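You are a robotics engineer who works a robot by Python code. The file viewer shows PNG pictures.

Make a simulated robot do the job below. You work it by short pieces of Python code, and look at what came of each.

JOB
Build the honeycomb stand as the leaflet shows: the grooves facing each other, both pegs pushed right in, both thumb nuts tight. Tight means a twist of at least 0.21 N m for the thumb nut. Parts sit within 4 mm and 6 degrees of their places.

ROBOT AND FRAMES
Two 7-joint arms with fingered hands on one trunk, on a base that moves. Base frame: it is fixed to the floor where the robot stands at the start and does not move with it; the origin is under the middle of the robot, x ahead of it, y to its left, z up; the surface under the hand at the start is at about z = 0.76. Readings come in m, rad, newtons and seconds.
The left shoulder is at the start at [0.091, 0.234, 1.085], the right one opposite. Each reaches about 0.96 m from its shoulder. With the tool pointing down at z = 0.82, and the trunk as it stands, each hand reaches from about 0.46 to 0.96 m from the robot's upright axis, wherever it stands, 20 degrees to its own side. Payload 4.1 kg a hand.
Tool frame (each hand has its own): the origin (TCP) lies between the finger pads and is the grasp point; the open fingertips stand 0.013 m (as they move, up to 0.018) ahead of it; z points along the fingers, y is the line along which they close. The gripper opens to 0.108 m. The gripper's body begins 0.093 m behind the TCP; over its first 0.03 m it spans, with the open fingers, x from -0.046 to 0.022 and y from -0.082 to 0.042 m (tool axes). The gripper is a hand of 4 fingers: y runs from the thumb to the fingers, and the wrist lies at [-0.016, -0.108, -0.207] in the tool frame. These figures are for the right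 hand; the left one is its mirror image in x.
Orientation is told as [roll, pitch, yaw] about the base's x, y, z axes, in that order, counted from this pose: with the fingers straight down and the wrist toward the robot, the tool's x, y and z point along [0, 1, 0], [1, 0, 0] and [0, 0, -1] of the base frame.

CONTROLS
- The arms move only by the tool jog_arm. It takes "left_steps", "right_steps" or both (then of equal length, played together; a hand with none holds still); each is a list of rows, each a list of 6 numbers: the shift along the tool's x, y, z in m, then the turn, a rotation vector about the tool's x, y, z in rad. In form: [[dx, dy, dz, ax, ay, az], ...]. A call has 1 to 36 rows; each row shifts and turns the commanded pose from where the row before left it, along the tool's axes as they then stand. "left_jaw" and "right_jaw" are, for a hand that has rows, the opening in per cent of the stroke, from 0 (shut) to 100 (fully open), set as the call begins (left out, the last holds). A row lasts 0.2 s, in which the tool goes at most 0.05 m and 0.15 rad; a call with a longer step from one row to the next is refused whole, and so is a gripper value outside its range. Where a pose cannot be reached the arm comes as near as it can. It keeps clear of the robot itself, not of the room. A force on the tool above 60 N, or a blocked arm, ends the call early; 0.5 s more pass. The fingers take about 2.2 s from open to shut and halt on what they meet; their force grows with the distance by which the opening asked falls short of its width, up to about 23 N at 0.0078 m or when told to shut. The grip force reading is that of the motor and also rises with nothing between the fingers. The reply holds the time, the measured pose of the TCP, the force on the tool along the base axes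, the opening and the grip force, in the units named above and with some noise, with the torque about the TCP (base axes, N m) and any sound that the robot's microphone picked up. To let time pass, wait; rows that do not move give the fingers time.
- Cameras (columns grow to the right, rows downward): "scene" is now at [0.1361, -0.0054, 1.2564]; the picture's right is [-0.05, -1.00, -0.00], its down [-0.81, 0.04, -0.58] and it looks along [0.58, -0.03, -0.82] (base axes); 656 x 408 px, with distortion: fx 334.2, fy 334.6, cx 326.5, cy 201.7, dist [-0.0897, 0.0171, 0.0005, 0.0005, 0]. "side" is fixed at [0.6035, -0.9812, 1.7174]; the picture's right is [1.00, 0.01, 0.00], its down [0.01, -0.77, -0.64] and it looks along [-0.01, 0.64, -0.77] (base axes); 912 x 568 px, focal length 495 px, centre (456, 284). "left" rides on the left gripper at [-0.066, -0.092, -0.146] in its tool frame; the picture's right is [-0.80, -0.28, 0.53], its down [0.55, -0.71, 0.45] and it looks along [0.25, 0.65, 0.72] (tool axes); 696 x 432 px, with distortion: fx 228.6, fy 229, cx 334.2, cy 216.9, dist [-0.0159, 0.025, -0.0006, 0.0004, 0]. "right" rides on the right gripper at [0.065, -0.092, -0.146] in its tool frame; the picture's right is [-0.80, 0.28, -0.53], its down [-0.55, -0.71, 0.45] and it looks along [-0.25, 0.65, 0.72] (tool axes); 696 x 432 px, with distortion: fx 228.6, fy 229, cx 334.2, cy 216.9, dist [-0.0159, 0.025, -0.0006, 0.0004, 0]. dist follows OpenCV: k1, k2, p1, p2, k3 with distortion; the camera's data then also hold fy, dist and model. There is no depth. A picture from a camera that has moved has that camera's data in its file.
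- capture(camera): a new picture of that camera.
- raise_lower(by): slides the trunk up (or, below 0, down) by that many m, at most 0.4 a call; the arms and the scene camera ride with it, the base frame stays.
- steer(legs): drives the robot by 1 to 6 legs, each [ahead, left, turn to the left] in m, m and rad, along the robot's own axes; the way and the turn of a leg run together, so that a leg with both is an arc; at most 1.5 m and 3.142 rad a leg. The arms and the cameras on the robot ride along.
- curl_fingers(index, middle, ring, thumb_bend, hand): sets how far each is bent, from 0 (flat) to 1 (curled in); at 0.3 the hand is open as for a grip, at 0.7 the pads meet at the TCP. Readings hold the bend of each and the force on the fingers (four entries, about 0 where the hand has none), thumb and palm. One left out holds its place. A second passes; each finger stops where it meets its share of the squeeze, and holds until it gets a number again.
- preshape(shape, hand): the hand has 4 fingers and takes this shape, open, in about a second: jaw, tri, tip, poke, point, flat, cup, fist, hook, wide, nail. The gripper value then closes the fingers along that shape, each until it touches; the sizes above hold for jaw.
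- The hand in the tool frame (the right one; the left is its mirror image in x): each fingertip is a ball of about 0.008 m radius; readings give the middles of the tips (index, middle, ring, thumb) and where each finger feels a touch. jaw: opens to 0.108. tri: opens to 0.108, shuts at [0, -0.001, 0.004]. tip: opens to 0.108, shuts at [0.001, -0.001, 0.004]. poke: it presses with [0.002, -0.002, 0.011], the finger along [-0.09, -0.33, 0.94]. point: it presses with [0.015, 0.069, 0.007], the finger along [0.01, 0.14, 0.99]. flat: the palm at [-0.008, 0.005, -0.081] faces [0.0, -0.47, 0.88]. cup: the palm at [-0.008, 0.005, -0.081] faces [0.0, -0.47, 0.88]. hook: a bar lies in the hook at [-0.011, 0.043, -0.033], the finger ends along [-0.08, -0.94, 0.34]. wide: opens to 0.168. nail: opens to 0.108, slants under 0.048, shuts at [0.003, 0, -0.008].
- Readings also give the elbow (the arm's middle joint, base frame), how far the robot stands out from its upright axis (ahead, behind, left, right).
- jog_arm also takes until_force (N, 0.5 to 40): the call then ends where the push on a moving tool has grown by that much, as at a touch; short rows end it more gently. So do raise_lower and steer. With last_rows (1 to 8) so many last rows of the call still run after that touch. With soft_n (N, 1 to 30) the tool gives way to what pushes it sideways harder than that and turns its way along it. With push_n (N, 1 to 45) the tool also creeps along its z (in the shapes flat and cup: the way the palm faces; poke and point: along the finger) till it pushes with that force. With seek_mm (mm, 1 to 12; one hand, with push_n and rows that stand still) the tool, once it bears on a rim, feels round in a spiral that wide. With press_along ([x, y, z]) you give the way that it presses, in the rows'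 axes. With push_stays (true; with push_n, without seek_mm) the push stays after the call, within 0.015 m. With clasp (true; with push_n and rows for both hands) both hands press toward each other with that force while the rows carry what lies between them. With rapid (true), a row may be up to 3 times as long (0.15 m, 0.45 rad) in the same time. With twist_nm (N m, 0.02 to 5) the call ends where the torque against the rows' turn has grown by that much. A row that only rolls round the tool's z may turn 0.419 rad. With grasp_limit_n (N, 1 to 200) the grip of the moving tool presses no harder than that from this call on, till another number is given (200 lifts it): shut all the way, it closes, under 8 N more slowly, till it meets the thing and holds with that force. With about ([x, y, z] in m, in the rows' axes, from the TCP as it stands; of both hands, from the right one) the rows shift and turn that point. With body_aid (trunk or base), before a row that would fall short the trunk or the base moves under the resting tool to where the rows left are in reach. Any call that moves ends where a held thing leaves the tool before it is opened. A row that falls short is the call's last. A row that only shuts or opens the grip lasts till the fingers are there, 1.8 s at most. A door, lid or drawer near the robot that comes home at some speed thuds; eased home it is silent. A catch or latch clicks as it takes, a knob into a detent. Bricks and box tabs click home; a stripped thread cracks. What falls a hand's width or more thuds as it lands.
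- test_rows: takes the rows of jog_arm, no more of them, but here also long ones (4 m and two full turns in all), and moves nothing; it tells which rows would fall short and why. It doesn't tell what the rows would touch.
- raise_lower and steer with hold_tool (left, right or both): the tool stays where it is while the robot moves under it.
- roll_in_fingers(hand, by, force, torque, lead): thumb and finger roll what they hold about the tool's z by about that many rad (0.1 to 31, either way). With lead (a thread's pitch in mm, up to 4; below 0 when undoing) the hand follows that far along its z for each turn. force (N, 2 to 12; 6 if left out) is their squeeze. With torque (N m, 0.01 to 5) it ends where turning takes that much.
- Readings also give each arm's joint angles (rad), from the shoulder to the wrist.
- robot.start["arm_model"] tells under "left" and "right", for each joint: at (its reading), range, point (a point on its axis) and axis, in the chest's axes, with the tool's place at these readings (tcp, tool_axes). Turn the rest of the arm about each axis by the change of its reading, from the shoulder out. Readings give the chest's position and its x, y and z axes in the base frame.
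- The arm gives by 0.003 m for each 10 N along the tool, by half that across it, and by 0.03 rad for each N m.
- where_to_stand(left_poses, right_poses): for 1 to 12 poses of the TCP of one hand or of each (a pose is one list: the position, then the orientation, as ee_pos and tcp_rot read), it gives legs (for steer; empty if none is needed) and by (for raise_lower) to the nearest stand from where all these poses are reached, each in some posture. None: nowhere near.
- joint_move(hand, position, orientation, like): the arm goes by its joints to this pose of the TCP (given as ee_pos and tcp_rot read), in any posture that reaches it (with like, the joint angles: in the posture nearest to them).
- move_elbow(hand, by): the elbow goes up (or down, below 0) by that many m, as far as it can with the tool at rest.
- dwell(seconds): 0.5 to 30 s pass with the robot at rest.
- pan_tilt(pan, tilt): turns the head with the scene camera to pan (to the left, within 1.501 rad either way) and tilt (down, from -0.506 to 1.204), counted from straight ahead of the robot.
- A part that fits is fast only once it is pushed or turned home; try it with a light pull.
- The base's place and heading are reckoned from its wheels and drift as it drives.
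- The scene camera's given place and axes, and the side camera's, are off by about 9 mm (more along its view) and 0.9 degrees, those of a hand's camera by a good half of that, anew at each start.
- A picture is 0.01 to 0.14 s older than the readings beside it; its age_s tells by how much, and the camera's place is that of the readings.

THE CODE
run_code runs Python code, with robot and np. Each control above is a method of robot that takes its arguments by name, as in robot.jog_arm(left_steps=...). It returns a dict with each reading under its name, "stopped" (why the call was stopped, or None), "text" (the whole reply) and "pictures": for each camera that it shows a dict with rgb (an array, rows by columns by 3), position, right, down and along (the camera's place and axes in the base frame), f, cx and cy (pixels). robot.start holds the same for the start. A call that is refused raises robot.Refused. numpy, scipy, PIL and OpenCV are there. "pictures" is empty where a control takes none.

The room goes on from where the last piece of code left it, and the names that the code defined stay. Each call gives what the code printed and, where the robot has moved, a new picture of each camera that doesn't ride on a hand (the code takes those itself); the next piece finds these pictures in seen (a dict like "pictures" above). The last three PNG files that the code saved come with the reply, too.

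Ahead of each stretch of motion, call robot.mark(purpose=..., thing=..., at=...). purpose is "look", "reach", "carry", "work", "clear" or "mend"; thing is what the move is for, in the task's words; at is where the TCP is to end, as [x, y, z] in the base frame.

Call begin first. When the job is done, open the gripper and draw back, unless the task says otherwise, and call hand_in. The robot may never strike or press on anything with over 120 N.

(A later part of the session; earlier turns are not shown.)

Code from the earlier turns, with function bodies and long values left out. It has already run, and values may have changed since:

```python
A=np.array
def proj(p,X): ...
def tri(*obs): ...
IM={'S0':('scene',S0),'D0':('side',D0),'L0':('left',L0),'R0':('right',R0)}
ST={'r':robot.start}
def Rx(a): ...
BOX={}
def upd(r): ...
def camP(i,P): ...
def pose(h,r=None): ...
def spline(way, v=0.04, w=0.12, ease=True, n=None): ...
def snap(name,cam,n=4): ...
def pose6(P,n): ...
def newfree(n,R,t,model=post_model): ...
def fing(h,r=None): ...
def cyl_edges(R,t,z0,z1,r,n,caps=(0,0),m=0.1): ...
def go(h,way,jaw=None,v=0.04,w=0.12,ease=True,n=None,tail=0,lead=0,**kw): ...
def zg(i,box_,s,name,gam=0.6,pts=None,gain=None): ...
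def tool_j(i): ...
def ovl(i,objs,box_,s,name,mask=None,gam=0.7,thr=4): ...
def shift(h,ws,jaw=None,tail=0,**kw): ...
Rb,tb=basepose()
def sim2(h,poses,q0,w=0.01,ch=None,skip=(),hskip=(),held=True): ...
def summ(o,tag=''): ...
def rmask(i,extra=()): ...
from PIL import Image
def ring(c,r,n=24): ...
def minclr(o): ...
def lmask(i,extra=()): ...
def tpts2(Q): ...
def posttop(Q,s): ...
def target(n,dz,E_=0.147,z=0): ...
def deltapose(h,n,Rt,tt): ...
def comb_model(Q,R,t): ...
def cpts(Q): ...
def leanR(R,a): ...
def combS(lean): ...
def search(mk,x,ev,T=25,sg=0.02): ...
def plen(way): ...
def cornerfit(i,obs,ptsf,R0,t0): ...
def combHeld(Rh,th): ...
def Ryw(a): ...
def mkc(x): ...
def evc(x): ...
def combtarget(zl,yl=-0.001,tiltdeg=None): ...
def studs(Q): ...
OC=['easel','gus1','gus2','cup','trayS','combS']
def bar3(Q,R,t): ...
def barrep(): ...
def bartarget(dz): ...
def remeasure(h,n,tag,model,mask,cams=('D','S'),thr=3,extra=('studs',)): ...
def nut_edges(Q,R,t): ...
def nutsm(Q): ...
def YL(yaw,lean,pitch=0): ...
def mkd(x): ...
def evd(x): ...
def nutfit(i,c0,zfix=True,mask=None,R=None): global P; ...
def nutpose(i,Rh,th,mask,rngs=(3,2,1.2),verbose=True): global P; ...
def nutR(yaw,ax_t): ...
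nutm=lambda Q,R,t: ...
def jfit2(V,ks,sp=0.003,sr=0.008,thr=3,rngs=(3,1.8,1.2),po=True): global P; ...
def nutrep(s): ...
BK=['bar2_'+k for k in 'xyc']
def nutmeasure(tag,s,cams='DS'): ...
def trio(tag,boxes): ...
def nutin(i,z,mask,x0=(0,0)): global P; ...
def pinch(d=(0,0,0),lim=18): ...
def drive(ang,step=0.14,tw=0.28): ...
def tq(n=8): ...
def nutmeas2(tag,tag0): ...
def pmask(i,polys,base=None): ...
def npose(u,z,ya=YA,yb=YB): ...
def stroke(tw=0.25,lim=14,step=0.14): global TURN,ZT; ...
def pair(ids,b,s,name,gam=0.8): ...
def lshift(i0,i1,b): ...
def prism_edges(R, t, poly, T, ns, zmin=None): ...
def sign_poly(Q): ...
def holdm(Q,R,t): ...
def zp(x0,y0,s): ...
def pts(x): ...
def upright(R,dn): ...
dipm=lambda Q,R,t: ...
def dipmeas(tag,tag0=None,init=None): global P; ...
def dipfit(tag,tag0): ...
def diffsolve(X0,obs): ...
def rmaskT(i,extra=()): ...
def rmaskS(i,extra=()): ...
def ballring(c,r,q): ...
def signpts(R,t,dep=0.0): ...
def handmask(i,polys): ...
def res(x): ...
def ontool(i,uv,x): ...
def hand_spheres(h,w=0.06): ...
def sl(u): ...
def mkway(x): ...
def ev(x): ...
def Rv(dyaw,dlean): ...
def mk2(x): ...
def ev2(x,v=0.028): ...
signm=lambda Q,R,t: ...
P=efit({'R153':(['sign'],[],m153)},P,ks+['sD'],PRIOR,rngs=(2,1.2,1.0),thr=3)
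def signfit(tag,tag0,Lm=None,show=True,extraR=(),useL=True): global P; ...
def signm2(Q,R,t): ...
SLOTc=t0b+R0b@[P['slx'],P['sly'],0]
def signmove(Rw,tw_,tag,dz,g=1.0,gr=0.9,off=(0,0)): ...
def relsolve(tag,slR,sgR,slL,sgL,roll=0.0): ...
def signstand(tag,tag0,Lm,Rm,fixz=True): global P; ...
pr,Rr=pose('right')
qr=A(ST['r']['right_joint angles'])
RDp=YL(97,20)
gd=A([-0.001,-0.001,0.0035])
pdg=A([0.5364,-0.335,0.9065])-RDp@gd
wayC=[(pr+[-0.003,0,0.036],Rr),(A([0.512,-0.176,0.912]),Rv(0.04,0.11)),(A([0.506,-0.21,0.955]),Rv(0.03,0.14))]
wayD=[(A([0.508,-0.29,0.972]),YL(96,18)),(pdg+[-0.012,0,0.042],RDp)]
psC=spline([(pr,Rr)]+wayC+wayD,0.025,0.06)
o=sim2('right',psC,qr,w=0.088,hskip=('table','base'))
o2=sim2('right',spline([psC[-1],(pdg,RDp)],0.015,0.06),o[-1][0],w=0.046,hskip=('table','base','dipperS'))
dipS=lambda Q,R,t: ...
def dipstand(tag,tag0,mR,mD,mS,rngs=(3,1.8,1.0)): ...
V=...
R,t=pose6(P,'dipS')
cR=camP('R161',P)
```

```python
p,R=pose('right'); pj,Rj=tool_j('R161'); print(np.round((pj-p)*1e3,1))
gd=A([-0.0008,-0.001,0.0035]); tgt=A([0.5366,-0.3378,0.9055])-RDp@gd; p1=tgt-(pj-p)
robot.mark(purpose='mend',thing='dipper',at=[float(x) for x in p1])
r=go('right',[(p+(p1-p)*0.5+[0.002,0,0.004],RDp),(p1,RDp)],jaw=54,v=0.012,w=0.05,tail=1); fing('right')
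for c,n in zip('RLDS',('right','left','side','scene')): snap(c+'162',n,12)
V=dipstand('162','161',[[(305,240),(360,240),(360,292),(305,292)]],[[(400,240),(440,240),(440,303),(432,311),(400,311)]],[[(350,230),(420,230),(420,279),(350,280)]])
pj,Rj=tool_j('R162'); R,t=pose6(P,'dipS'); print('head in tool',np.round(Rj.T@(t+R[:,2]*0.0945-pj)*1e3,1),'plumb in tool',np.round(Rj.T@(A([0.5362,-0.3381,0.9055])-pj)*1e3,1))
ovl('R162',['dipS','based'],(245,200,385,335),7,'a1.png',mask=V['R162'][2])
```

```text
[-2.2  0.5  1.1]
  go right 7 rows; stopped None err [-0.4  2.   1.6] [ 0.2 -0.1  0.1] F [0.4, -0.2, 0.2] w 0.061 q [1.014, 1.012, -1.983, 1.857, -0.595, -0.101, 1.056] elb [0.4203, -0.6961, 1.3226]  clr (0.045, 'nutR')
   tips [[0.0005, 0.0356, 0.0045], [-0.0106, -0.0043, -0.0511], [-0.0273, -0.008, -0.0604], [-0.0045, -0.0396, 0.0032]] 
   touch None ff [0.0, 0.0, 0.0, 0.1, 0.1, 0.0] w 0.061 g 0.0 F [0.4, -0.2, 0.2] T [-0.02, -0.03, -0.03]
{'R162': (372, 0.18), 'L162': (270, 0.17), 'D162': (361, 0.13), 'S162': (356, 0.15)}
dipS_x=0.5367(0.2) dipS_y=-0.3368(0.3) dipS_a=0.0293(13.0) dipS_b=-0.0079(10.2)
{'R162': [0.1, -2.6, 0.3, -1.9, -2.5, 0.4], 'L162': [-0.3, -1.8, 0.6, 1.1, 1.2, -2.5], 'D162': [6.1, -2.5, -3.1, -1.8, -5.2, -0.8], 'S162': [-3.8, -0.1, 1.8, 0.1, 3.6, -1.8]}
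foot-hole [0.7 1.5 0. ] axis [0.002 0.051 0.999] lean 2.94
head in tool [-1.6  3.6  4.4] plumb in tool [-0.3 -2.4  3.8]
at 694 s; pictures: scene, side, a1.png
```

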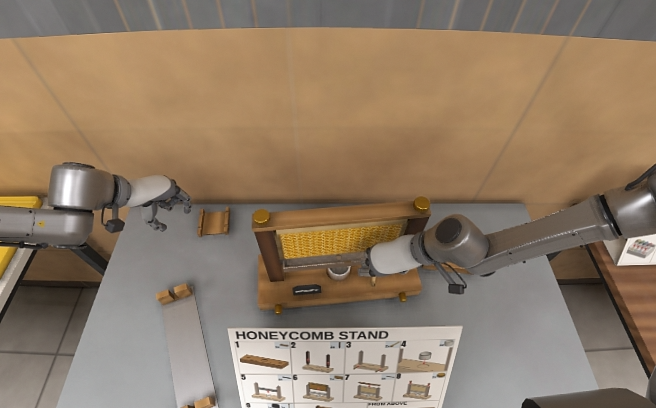

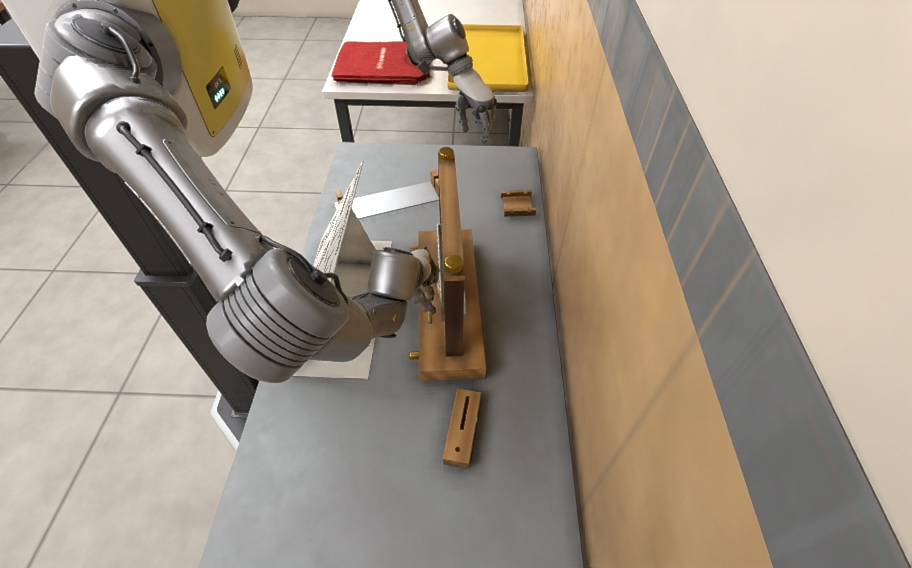

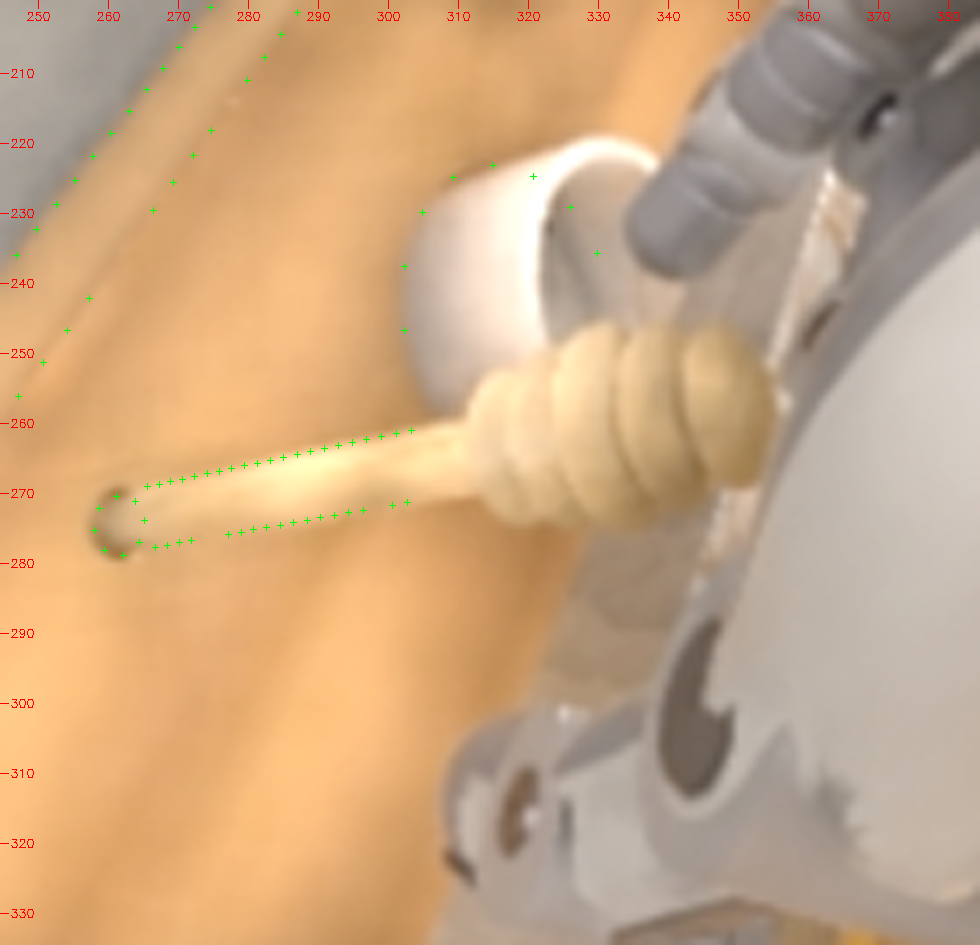

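```python
r=upd(robot.jog_arm(right_steps=[[0]*6]*9,right_jaw=0,grasp_limit_n=3)); print(r['stopped'],r['time'],r.get('sound'),r['right_ee_pos']); fing('right')
for c,n in zip('RLDS',('right','left','side','scene')): snap(c+'163',n,12)
del P['dipS_x']; newfree('dipS',np.eye(3),A([0.5362,-0.3381,0.811]),dipS)
V=dipstand('163','162',[[(305,240),(360,240),(360,292),(305,292)]],[[(400,240),(440,240),(440,303),(432,308),(400,308)]],[[(350,230),(420,230),(420,279),(350,280)]],rngs=(4,2,1.0))
pj,Rj=tool_j('R163'); R,t=pose6(P,'dipS'); print('head in tool',np.round(Rj.T@(t+R[:,2]*0.0945-pj)*1e3,1),'plumb in tool',np.round(Rj.T@(A([0.5362,-0.3381,0.9055])-pj)*1e3,1))
ovl('R163',['dipS','based'],(245,200,385,335),7,'a1.png',mask=V['R163'][2])
```

```text
None 697.1 None [0.5363, -0.3357, 0.9092]
   tips [[0.0014, 0.0129, 0.0046], [-0.0089, -0.0033, -0.0575], [-0.0267, -0.0063, -0.0648], [-0.0016, -0.0229, 0.0035]] 
   touch [[-0.0001, 0.0069, 0.0043], None, None, [-0.0011, -0.017, 0.0042]] ff [3.2, 0.0, 0.0, 0.0, 3.4, 0.1] w 0.0174 g 3.5 F [0.01, -0.04, 0.24] T [0.01, -0.03, 0.03]
{'R163': (375, 0.2), 'L163': (268, 0.18), 'D163': (381, 0.14), 'S163': (355, 0.16)}
dipS_x=0.5371(0.2) dipS_y=-0.3372(0.3) dipS_a=0.0612(8.1) dipS_b=-0.0231(7.6)
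{'R163': [0.1, -2.7, 0.3, -1.8, -2.5, 0.5], 'L163': [-0.3, -1.8, 0.8, 1.0, 1.3, -2.8], 'D163': [6.1, -2.5, -2.8, -1.8, -5.2, -0.7], 'S163': [-3.2, 1.0, -0.5, 1.9, 3.3, -2.2]}
foot-hole [1.1 1.1 0. ] axis [-0.023 -0.061  0.998] lean 3.75
head in tool [ 1.5 -7.1  3.5] plumb in tool [-0.3 -2.4  3.9]
at 697 s; pictures: scene, side, a1.png
```

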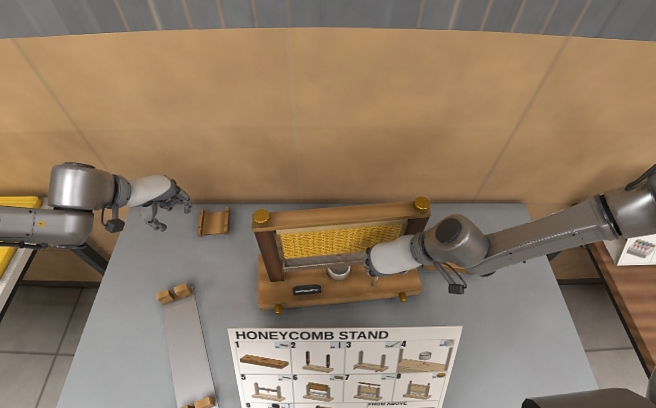

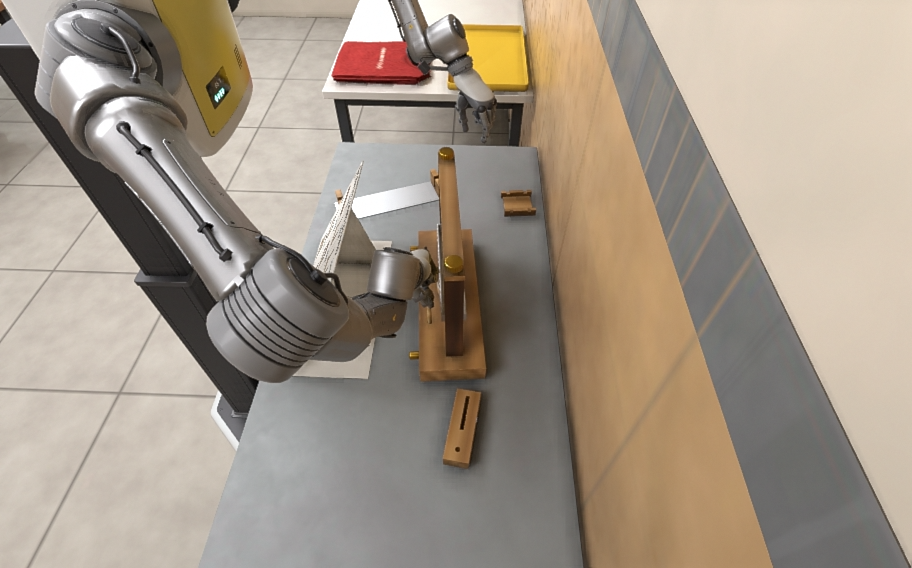

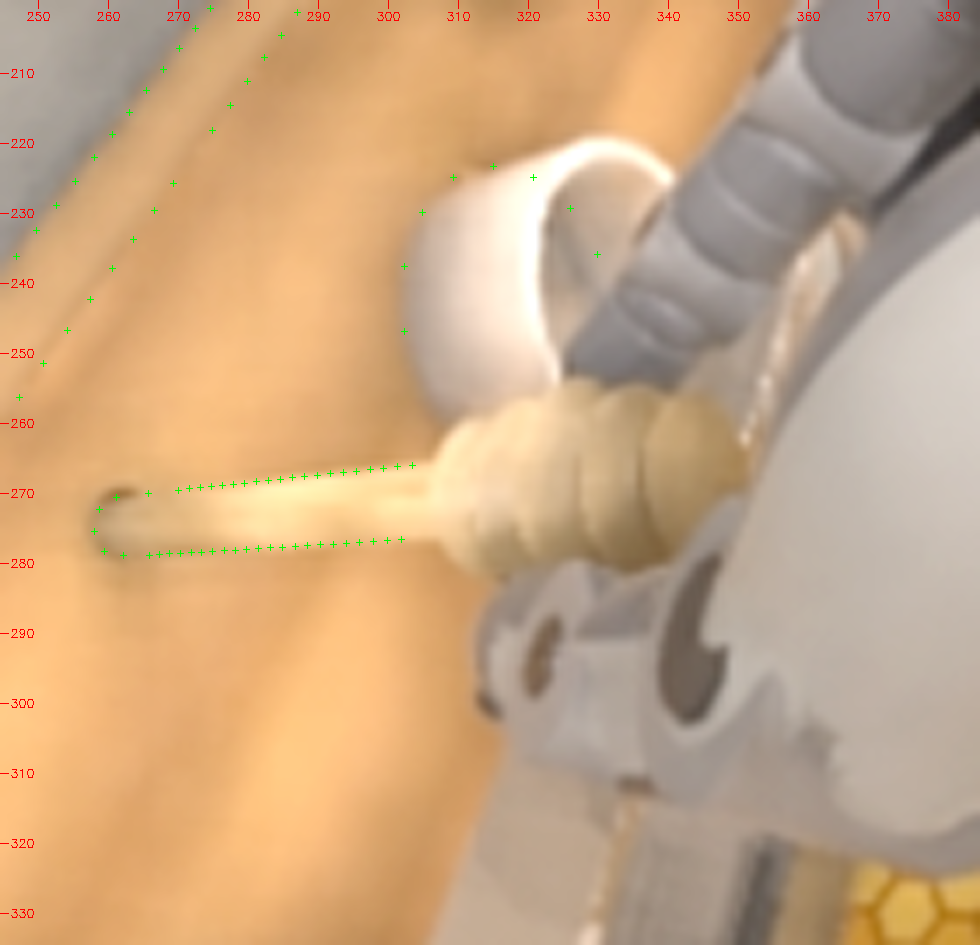

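```python
cR=camP('R163',P); print('plumb px',proj(cR,[0.5362,-0.3381,0.9055]),'contact-derived',proj(cR,pj+Rj@A([-0.0006,-0.005,0.0042])),'fit',proj(cR,t+R[:,2]*0.0945))
r=shift('right',[[0.0003,0.0016,-0.0002],[0.0003,0.0016,-0.0002]],tail=1); fing('right')
for c,n in zip('RLDS',('right','left','side','scene')): snap(c+'164',n,12)
newfree('dipS',np.eye(3),A([0.5362,-0.3381,0.811]),dipS)
V=dipstand('164','163',[[(305,240),(360,240),(360,292),(305,292)]],[[(400,240),(440,240),(440,303),(432,308),(400,308)]],[[(350,230),(420,230),(420,279),(350,280)]],rngs=(3,2,1.0))
pj,Rj=tool_j('R164'); R,t=pose6(P,'dipS'); print('head in tool',np.round(Rj.T@(t+R[:,2]*0.0945-pj)*1e3,1),'plumb in tool',np.round(Rj.T@(A([0.5362,-0.3381,0.9055])-pj)*1e3,1))
cR=camP('R164',P); zg('R164',(245,230,365,310),9,'a1.png',gam=0.9,pts=np.r_[proj(cR,ring(A([0.5362,-0.3381,0.9055]),0.0125)),proj(cR,ring(A([0.5362,-0.3381,0.811]),0.0045,12))])
```

```text
plumb px [[329.431  265.5978]] contact-derived [[328.57   268.5524]] fit [[326.0981 269.2903]]
  shift right moved [ 0.2  2.4 -0.7] stopped None F [0.2, -0.3, 2.3] T [-0.01, 0.01, -0.01] w 0.0175 
   tips [[0.0014, 0.0129, 0.0046], [-0.0089, -0.0033, -0.0575], [-0.0267, -0.0063, -0.0648], [-0.0016, -0.0229, 0.0035]] 
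   touch [[0.0013, 0.0075, 0.0033], None, None, [-0.0008, -0.0174, 0.0034]] ff [3.3, 0.1, 0.0, 0.1, 3.7, 0.0] w 0.0175 g 3.1 F [0.2, -0.3, 2.3] T [-0.01, 0.01, -0.01]
{'R164': (380, 0.2), 'L164': (270, 0.19), 'D164': (381, 0.13), 'S164': (352, 0.17)}
dipS_x=0.5365(0.2) dipS_y=-0.3381(0.3) dipS_a=-0.0155(9.2) dipS_b=0.0261(8.2)
{'R164': [1.4, -2.0, 0.5, -1.5, -2.4, -1.4], 'L164': [-0.4, -1.9, 0.7, 0.7, 1.2, -2.3], 'D164': [6.2, -2.7, -3.2, -1.9, -5.3, -0.6], 'S164': [-3.4, -0.2, 0.6, 0.3, 3.3, -2.3]}
foot-hole [0.5 0.2 0. ] axis [0.026 0.015 1.   ] lean 1.74
head in tool [-1.8 -3.9  4. ] plumb in tool [ 1. -5.  3.]
at 698 s; pictures: scene, side, a1.png
```

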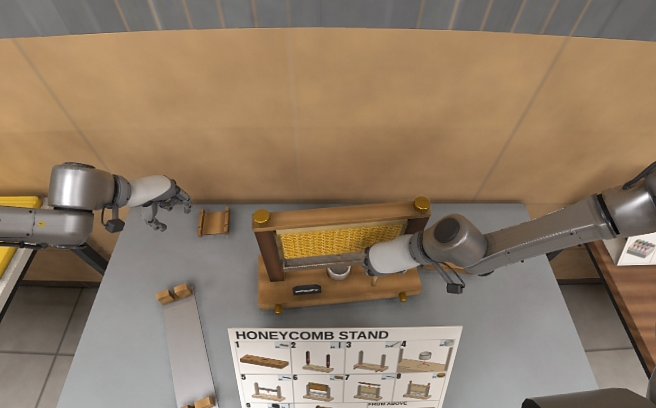

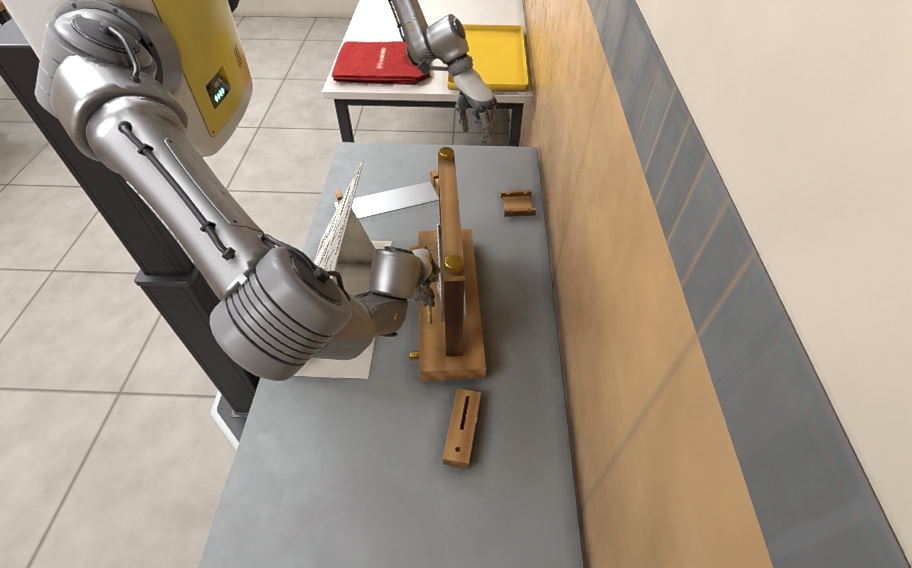

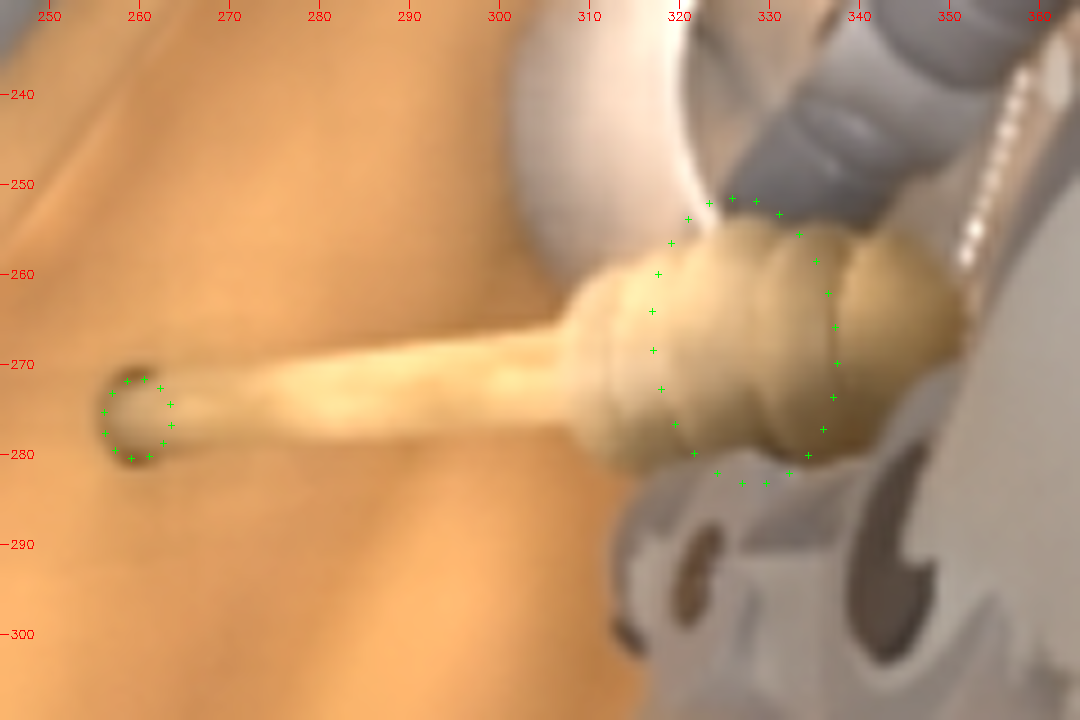

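```python
robot.mark(purpose='clear',thing='dipper',at=[0.52,-0.336,0.955])
r=upd(robot.jog_arm(right_steps=[[0]*6]*6,right_jaw=56)); print(r['stopped'],r['time'],r.get('sound'),r['right_ee_pos']); fing('right')
for c,n in zip('RLDS',('right','left','side','scene')): snap(c+'165',n,12)
newfree('dipS',np.eye(3),A([0.5362,-0.3381,0.811]),dipS)
V=dipstand('165','164',[[(305,240),(360,240),(360,292),(305,292)]],[[(400,240),(440,240),(440,303),(432,311),(400,311)]],[[(350,230),(420,230),(420,279),(350,280)]],rngs=(4,2,1.0))
cR=camP('R165',P); zg('R165',(245,230,365,310),9,'a1.png',gam=0.9,pts=np.r_[proj(cR,ring(A([0.5362,-0.3381,0.9055]),0.0125)),proj(cR,ring(A([0.5362,-0.3381,0.811]),0.0045,12))])
```

```text
None 700.4 None [0.5364, -0.3328, 0.9084]
   tips [[0.0003, 0.0384, 0.0042], [-0.0094, -0.0042, -0.0515], [-0.0272, -0.0075, -0.0599], [-0.0048, -0.0386, 0.0014]] 
   touch None ff [0.0, 0.1, 0.0, 0.0, 0.0, 0.1] w 0.0621 g 0.0 F [0.02, 0.18, 0.34] T [0.01, 0.04, 0.0]
{'R165': (376, 0.21), 'L165': (270, 0.16), 'D165': (367, 0.13), 'S165': (356, 0.16)}
dipS_x=0.5369(0.2) dipS_y=-0.3388(0.3) dipS_a=0.0238(10.0) dipS_b=0.0230(9.7)
{'R165': [1.3, -1.9, 0.6, -1.5, -2.2, -1.5], 'L165': [-0.4, -1.9, 0.8, 0.8, 1.4, -2.0], 'D165': [5.9, -2.3, -2.5, -1.6, -5.0, -1.0], 'S165': [-3.6, -0.6, 0.3, -0.1, 3.5, -2.2]}
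foot-hole [ 0.9 -0.5  0. ] axis [ 0.023 -0.024  0.999] lean 1.9
at 700 s; pictures: scene, side, a1.png
```

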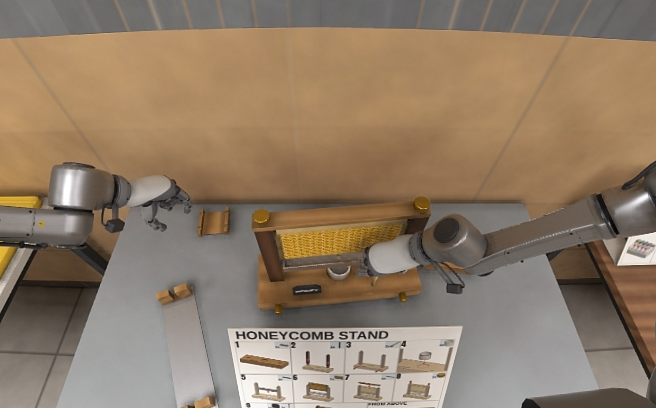

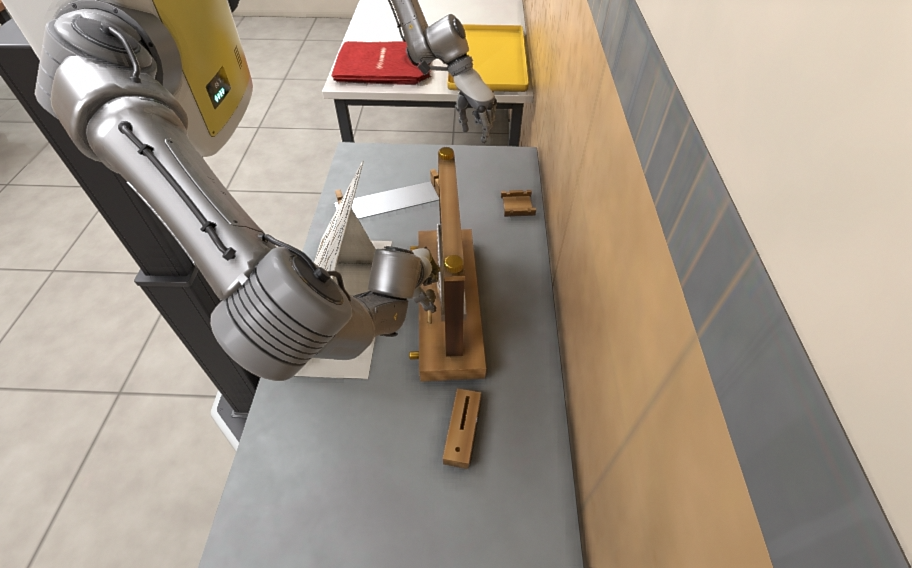

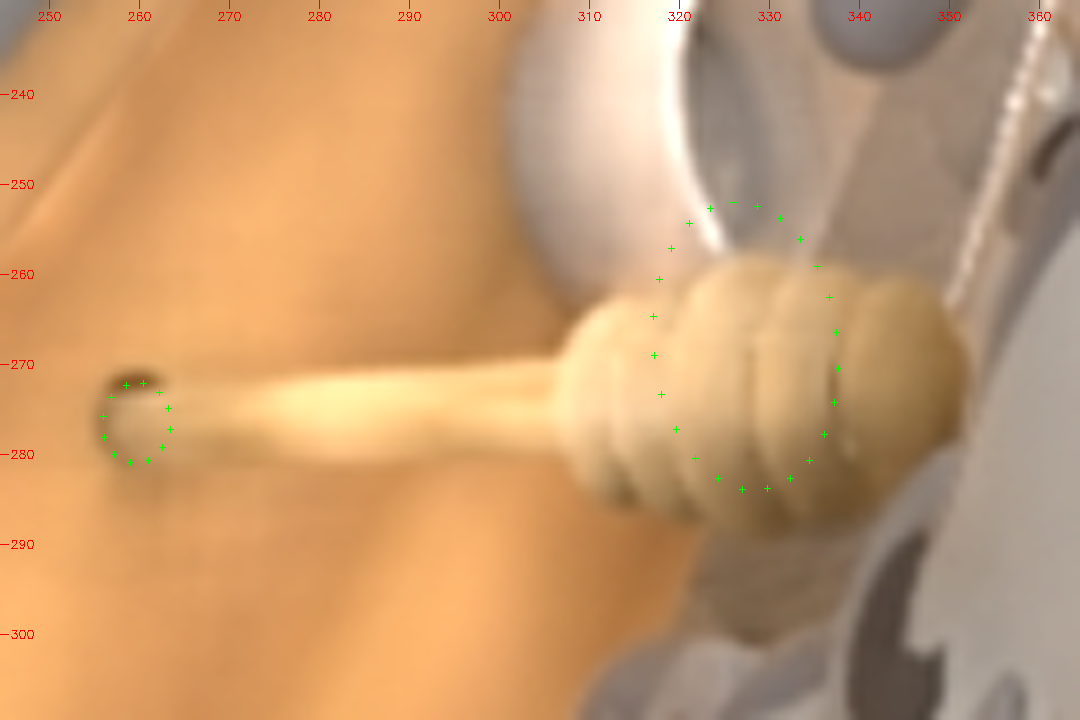

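```python
pr,Rr=pose('right'); endR=A([0.50,-0.66,1.03])
way=[(pr+[-0.012,0,0.038],Rr),(A([0.508,-0.42,0.985]),YL(92,18)),(A([0.50,-0.54,1.015]),YL(82,12)),(endR,YL(72,6))]
o=sim2('right',spline([(pr,Rr)]+way,0.032,0.08),A(ST['r']['right_joint angles']),w=0.062); summ(o[2:])
dq=max(np.abs(o[k+1][0]-o[k][0]).max() for k in range(len(o)-1)); print(dq,[x_[3] for x_ in o[:4]])
if minclr(o[2:])>0.02 and dq<0.3:
    robot.mark(purpose='clear',thing='dipper',at=[float(x) for x in endR])
    r=go('right',way,v=0.032,w=0.08,tail=1)
    for c,n in zip('RLDS',('right','left','side','scene')): snap(c+'166',n,16)
    zg('S166',(235,185,495,330),6,'a1.png',gam=0.8); zg('D166',(380,135,520,400),5,'a2.png',gam=0.8); zg('R166',(0,0,696,432),2,'a3.png',gam=0.8)
```

```text
12 arm (0.085, 'nutR', 0) hand (0.027, 'dipperS', 0) held (9, None, 0) bad [] marg 0.45 dq 0.10 q [ 0.84  1.72 -1.76  1.81 -0.26  0.51  0.94] elb [ 0.23 -0.8   1.47]
0.10391779570825932 [(0.014, 'dipperS'), (0.02, 'dipperS'), (0.027, 'dipperS'), (0.037, 'dipperS')]
  go right 15 rows; stopped None err [1.7 1.  1. ] [0.  0.  0.1] F [-0.4, 0.3, -0.6] w 0.0622 q [0.827, 1.733, -1.742, 1.817, -0.284, 0.511, 0.963] elb [0.2199, -0.8043, 1.4741]  clr (0.312, 'wall')
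at 704 s; pictures: scene, side, a1.png, a2.png, a3.png
```

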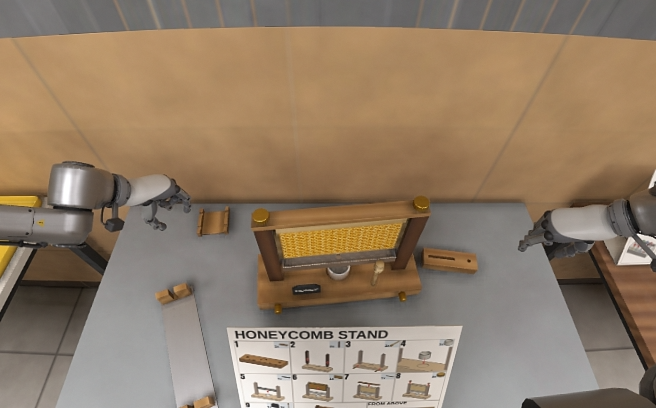

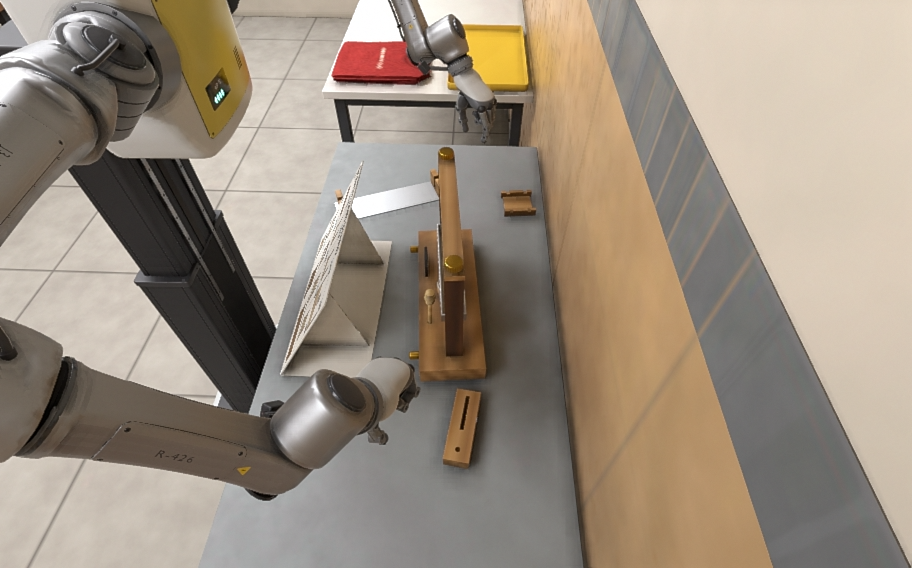

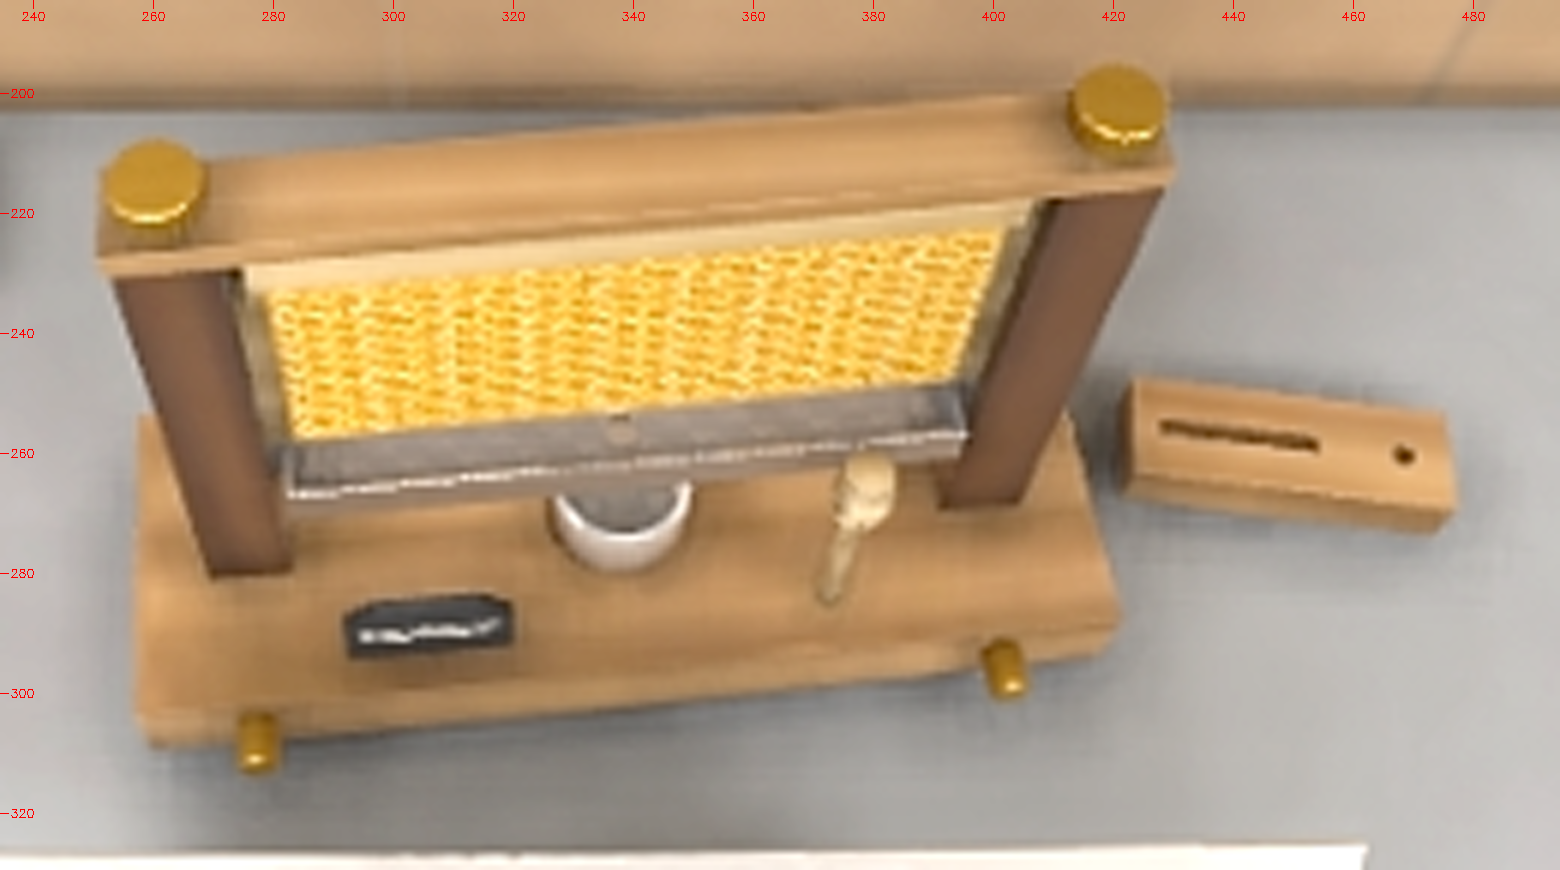

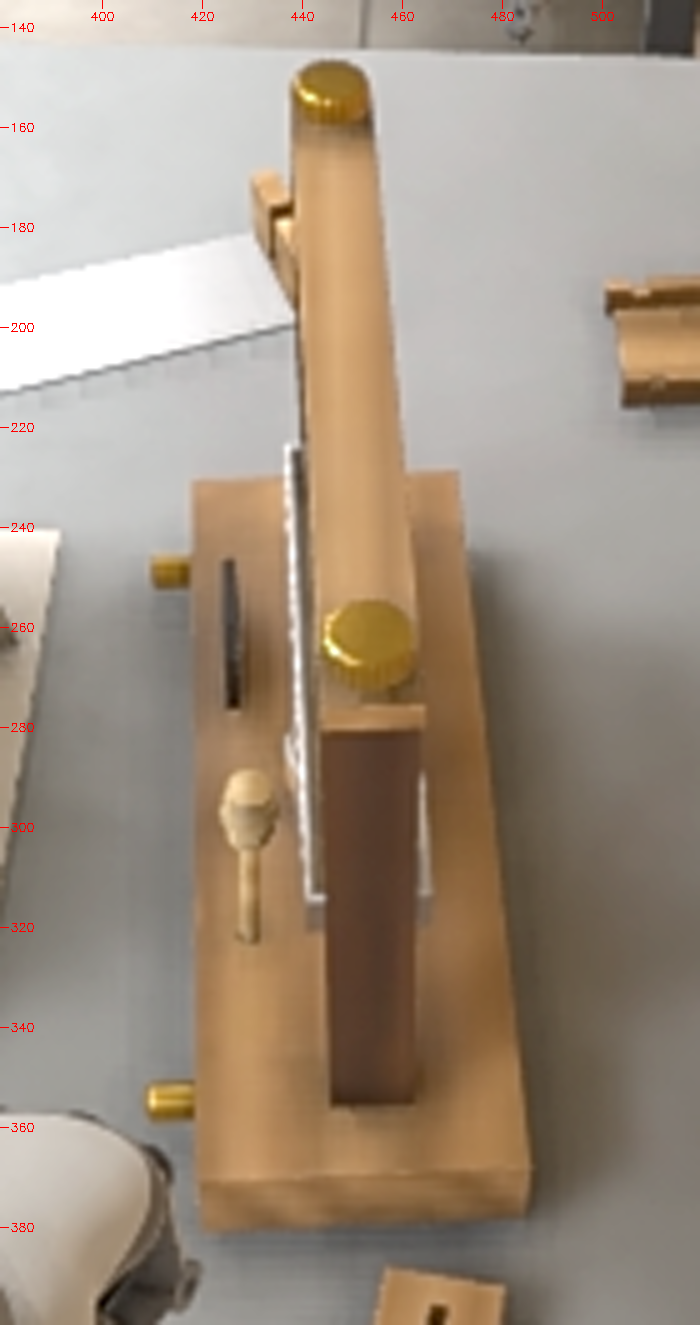

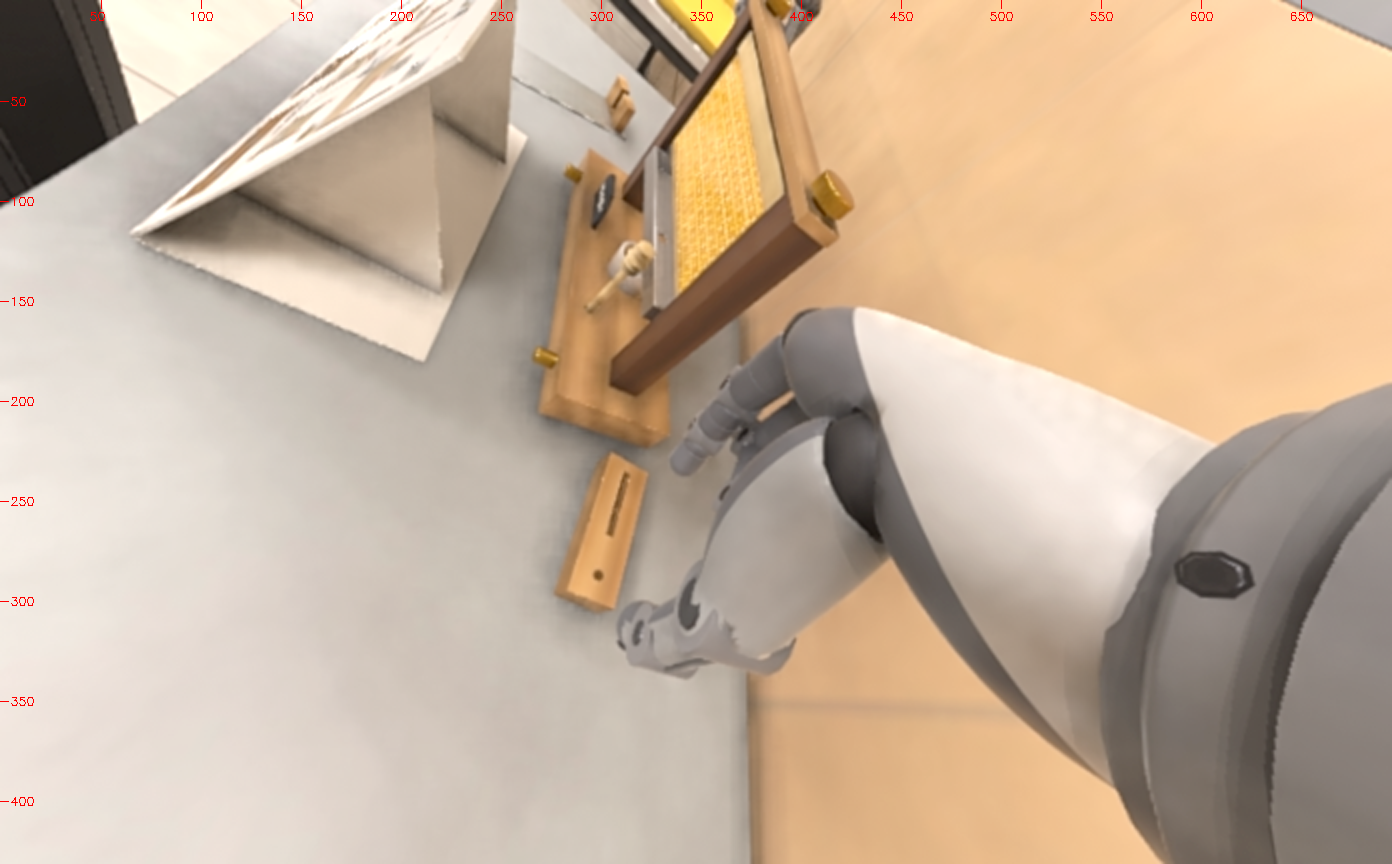

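```python
for c in 'RLDS':
    for k in range(6): P[f'j{c}166_{k}']=P.get(f'j{c}165_{k}',0.) if c!='R' else 0.
OBf=['bar2','based','PoL','PoR']
V={'R166':(OBf,OC,rmask('R166')),'L166':(OBf,OC,lmask('L166')),'D166':(OBf,OC),'S166':(OBf,OC)}
jfit2(V,BK,rngs=(3,1.8,1.2))
for s_ in 'LR':
    top,Rp=posttop(P,s_); print(s_,'post top',np.round(top,4),'lean deg',np.degrees(np.arccos(Rp[2,2])).round(2))
print('bar',pose6(P,'bar2')[1],'nominal',tb+Rb@[P['hx'],0,0])
cR,cL,cD,cS=[camP(c+'166',P) for c in 'RLDS']
pl=A([0.5362,-0.3381,0.9055])
ims=[]
for i,q in (('R166',cR),('D166',cD),('S166',cS)):
    u,v=np.round(proj(q,pl)[0]).astype(int); zg(i,(u-16,v-14,u+16,v+14),16,'a.png',gam=1.1,pts=proj(q,ring(pl,0.0125,16))); ims.append(np.array(Image.open('a.png'))); print(i,proj(q,pl)[0])
Image.fromarray(np.hstack(ims)).save('a1.png')
V2=signstand('166','161',[[(553,97),(561,97),(559,124),(553,124)]],None)
print([k for k in IM if k.startswith('D') and k[1:].isdigit() and 60<int(k[1:])<100])
for nm,b in dict(pegR=(404,346,418,364),pegL=(405,240,418,257)).items():
    print(nm,[(i,lshift(i,'D166',b)) for i in ('D123','D113') if i in IM])
zg('L166',(560,150,620,195),14,'a2.png',gam=0.8); zg('R166',(258,165,290,192),22,'a3.png',gam=0.8)
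```

```text
{'R166': (597, 0.15), 'L166': (250, 0.13), 'D166': (423, 0.14), 'S166': (526, 0.15)}
bar2_x=0.5817(0.4) bar2_y=-0.2488(0.4) bar2_c=0.0015(0.9) PoLdx=0.0000(0.1) PoLdy=-0.0001(0.2) PoLda=-0.0014(1.8) PoLdb=0.0029(1.5) PoLdc=-0.0052(3.4) PoRdx=0.0001(0.2) PoRdy=0.0005(0.2) PoRda=-0.0004(1.6) PoRdb=0.0030(1.5) PoRdc=-0.0086(3.2)
{'R166': [-0.3, 0.6, 0.8, 3.8, -1.1, 4.6], 'L166': [-0.2, -1.5, 0.5, 0.3, 1.1, -1.5], 'D166': [4.3, 1.8, -1.1, 1.7, -3.6, 0.4], 'S166': [-0.7, -1.7, 1.1, -1.3, 0.7, -0.8]}
L post top [ 0.5704 -0.0901  1.061 ] lean deg 0.19
R post top [ 0.5919 -0.409   1.061 ] lean deg 0.17
bar [ 0.5817 -0.2488  1.073 ] nominal [ 0.5804 -0.25    0.811 ]
R166 [317.0113 126.8998]
D166 [427.6675 295.4094]
S166 [377.3014 267.8952]
{'L166': (293, 0.13)}
sign_x=0.5194(0.3) sign_y=-0.1687(1.0) sign_z=0.8126(1.8) sign_a=0.0001(5.0) sign_b=0.0041(6.8) sign_c=-0.0092(4.4)
{'L166': [-0.2, -1.4, 0.5, 0.3, 1.1, -1.5]}
origin - slot [-0.54 -0.04  1.58] rot deg [ 0.02  0.23 -0.53]
['D65', 'D66', 'D68', 'D70', 'D71', 'D72', 'D73', 'D74', 'D75', 'D76', 'D77', 'D78', 'D79', 'D80', 'D81', 'D82', 'D84', 'D87', 'D89', 'D93', 'D94', 'D95', 'D96', 'D98']
pegR [('D123', array([ 0.08, -0.14,  0.97])), ('D113', array([ 0.05, -0.13,  0.97]))]
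pegL [('D123', array([-0.06, -0.33,  0.99])), ('D113', array([-0.2 , -0.32,  0.99]))]
at 704 s; pictures: a1.png, a2.png, a3.png
```

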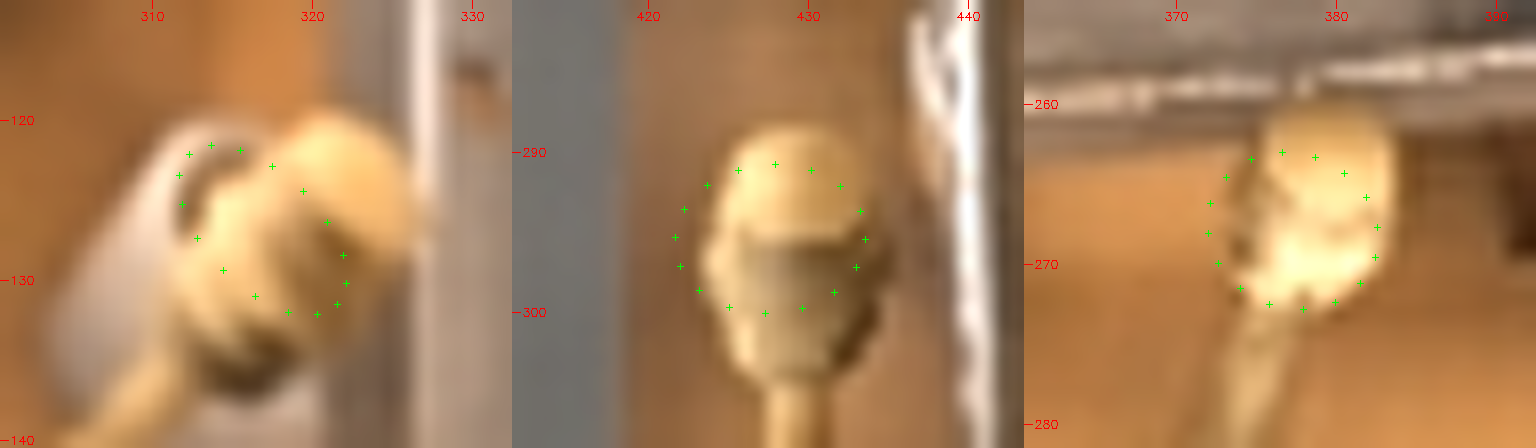

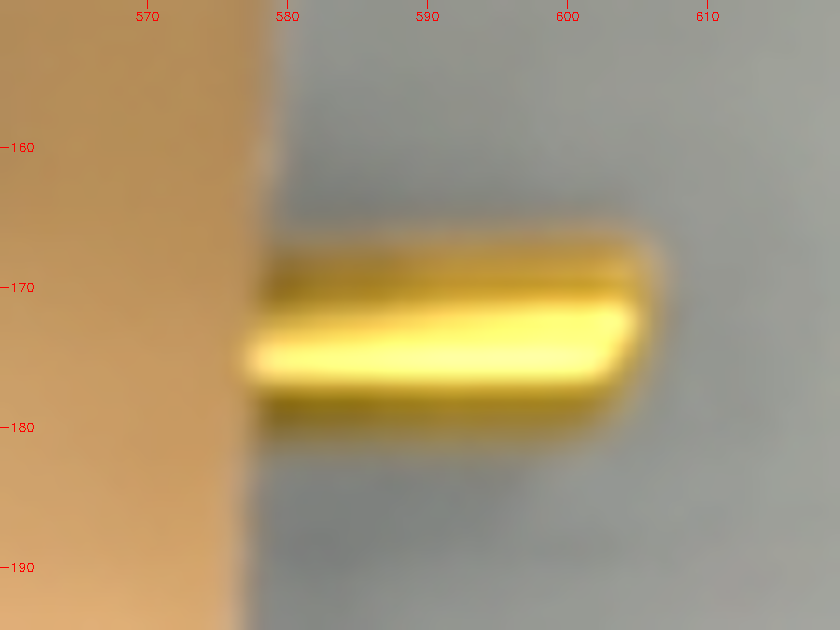

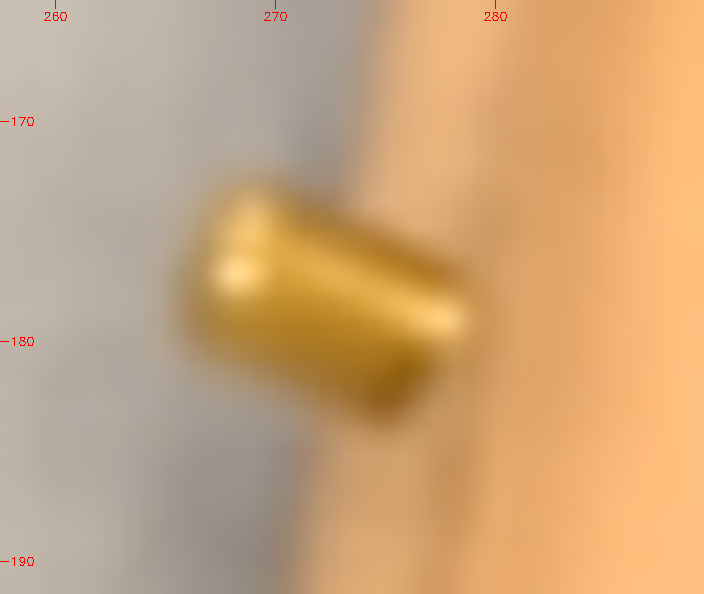

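```python
print('dipper head - plumb mm',np.round((tri((cD,(429.2,296.7)),(cS,(378.6,266.9)),(cR,(317.8,128.8)))[0]-pl)*1e3,1))
for nm,b in dict(pegR=(404,346,417,364),pegL=(405,240,417,257),corner=(415,362,432,382)).items():
    print(nm,[(i,lshift(i,'D166',b)) for i in ('D81','D82','D84','D87','D93','D98') if i in IM])
pair(['D84','D98','D166'],(400,235,430,370),6,'a1.png',gam=0.8)
r=ST['r']; print(r['left_gripper_width'],r['right_gripper_width'],r['left_ee_pos'],r['right_ee_pos'])
```

```text
dipper head - plumb mm [ 2.9 -3.2 -0.5]
pegR [('D81', array([0.14, 0.01, 0.96])), ('D82', array([ 0.05, -0.2 ,  0.95])), ('D84', array([ 0.12, -0.33,  0.91])), ('D87', array([ 0.02, -0.28,  0.94])), ('D93', array([ 1.22, -1.23,  0.52])), ('D98', array([1.28, 0.17, 0.55]))]
pegL [('D81', array([-0.67, -1.97,  0.44])), ('D82', array([ 0.01, -1.59,  0.94])), ('D84', array([5.05, 0.95, 0.78])), ('D87', array([4.93, 3.63, 0.81])), ('D93', array([ 0.03, -0.33,  0.99])), ('D98', array([-0.21, -0.54,  0.99]))]
corner [('D81', array([0.95, 0.39, 0.97])), ('D82', array([ 1.62, -0.03,  0.94])), ('D84', array([0.25, 0.07, 0.99])), ('D87', array([0.42, 0.12, 0.99])), ('D93', array([-0.79, -9.16,  0.61])), ('D98', array([-1.06, -3.91,  0.56]))]
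0.0493 0.0622 [0.6369, 0.1298, 0.9915] [0.5017, -0.659, 1.031]
at 704 s; pictures: a1.png
```

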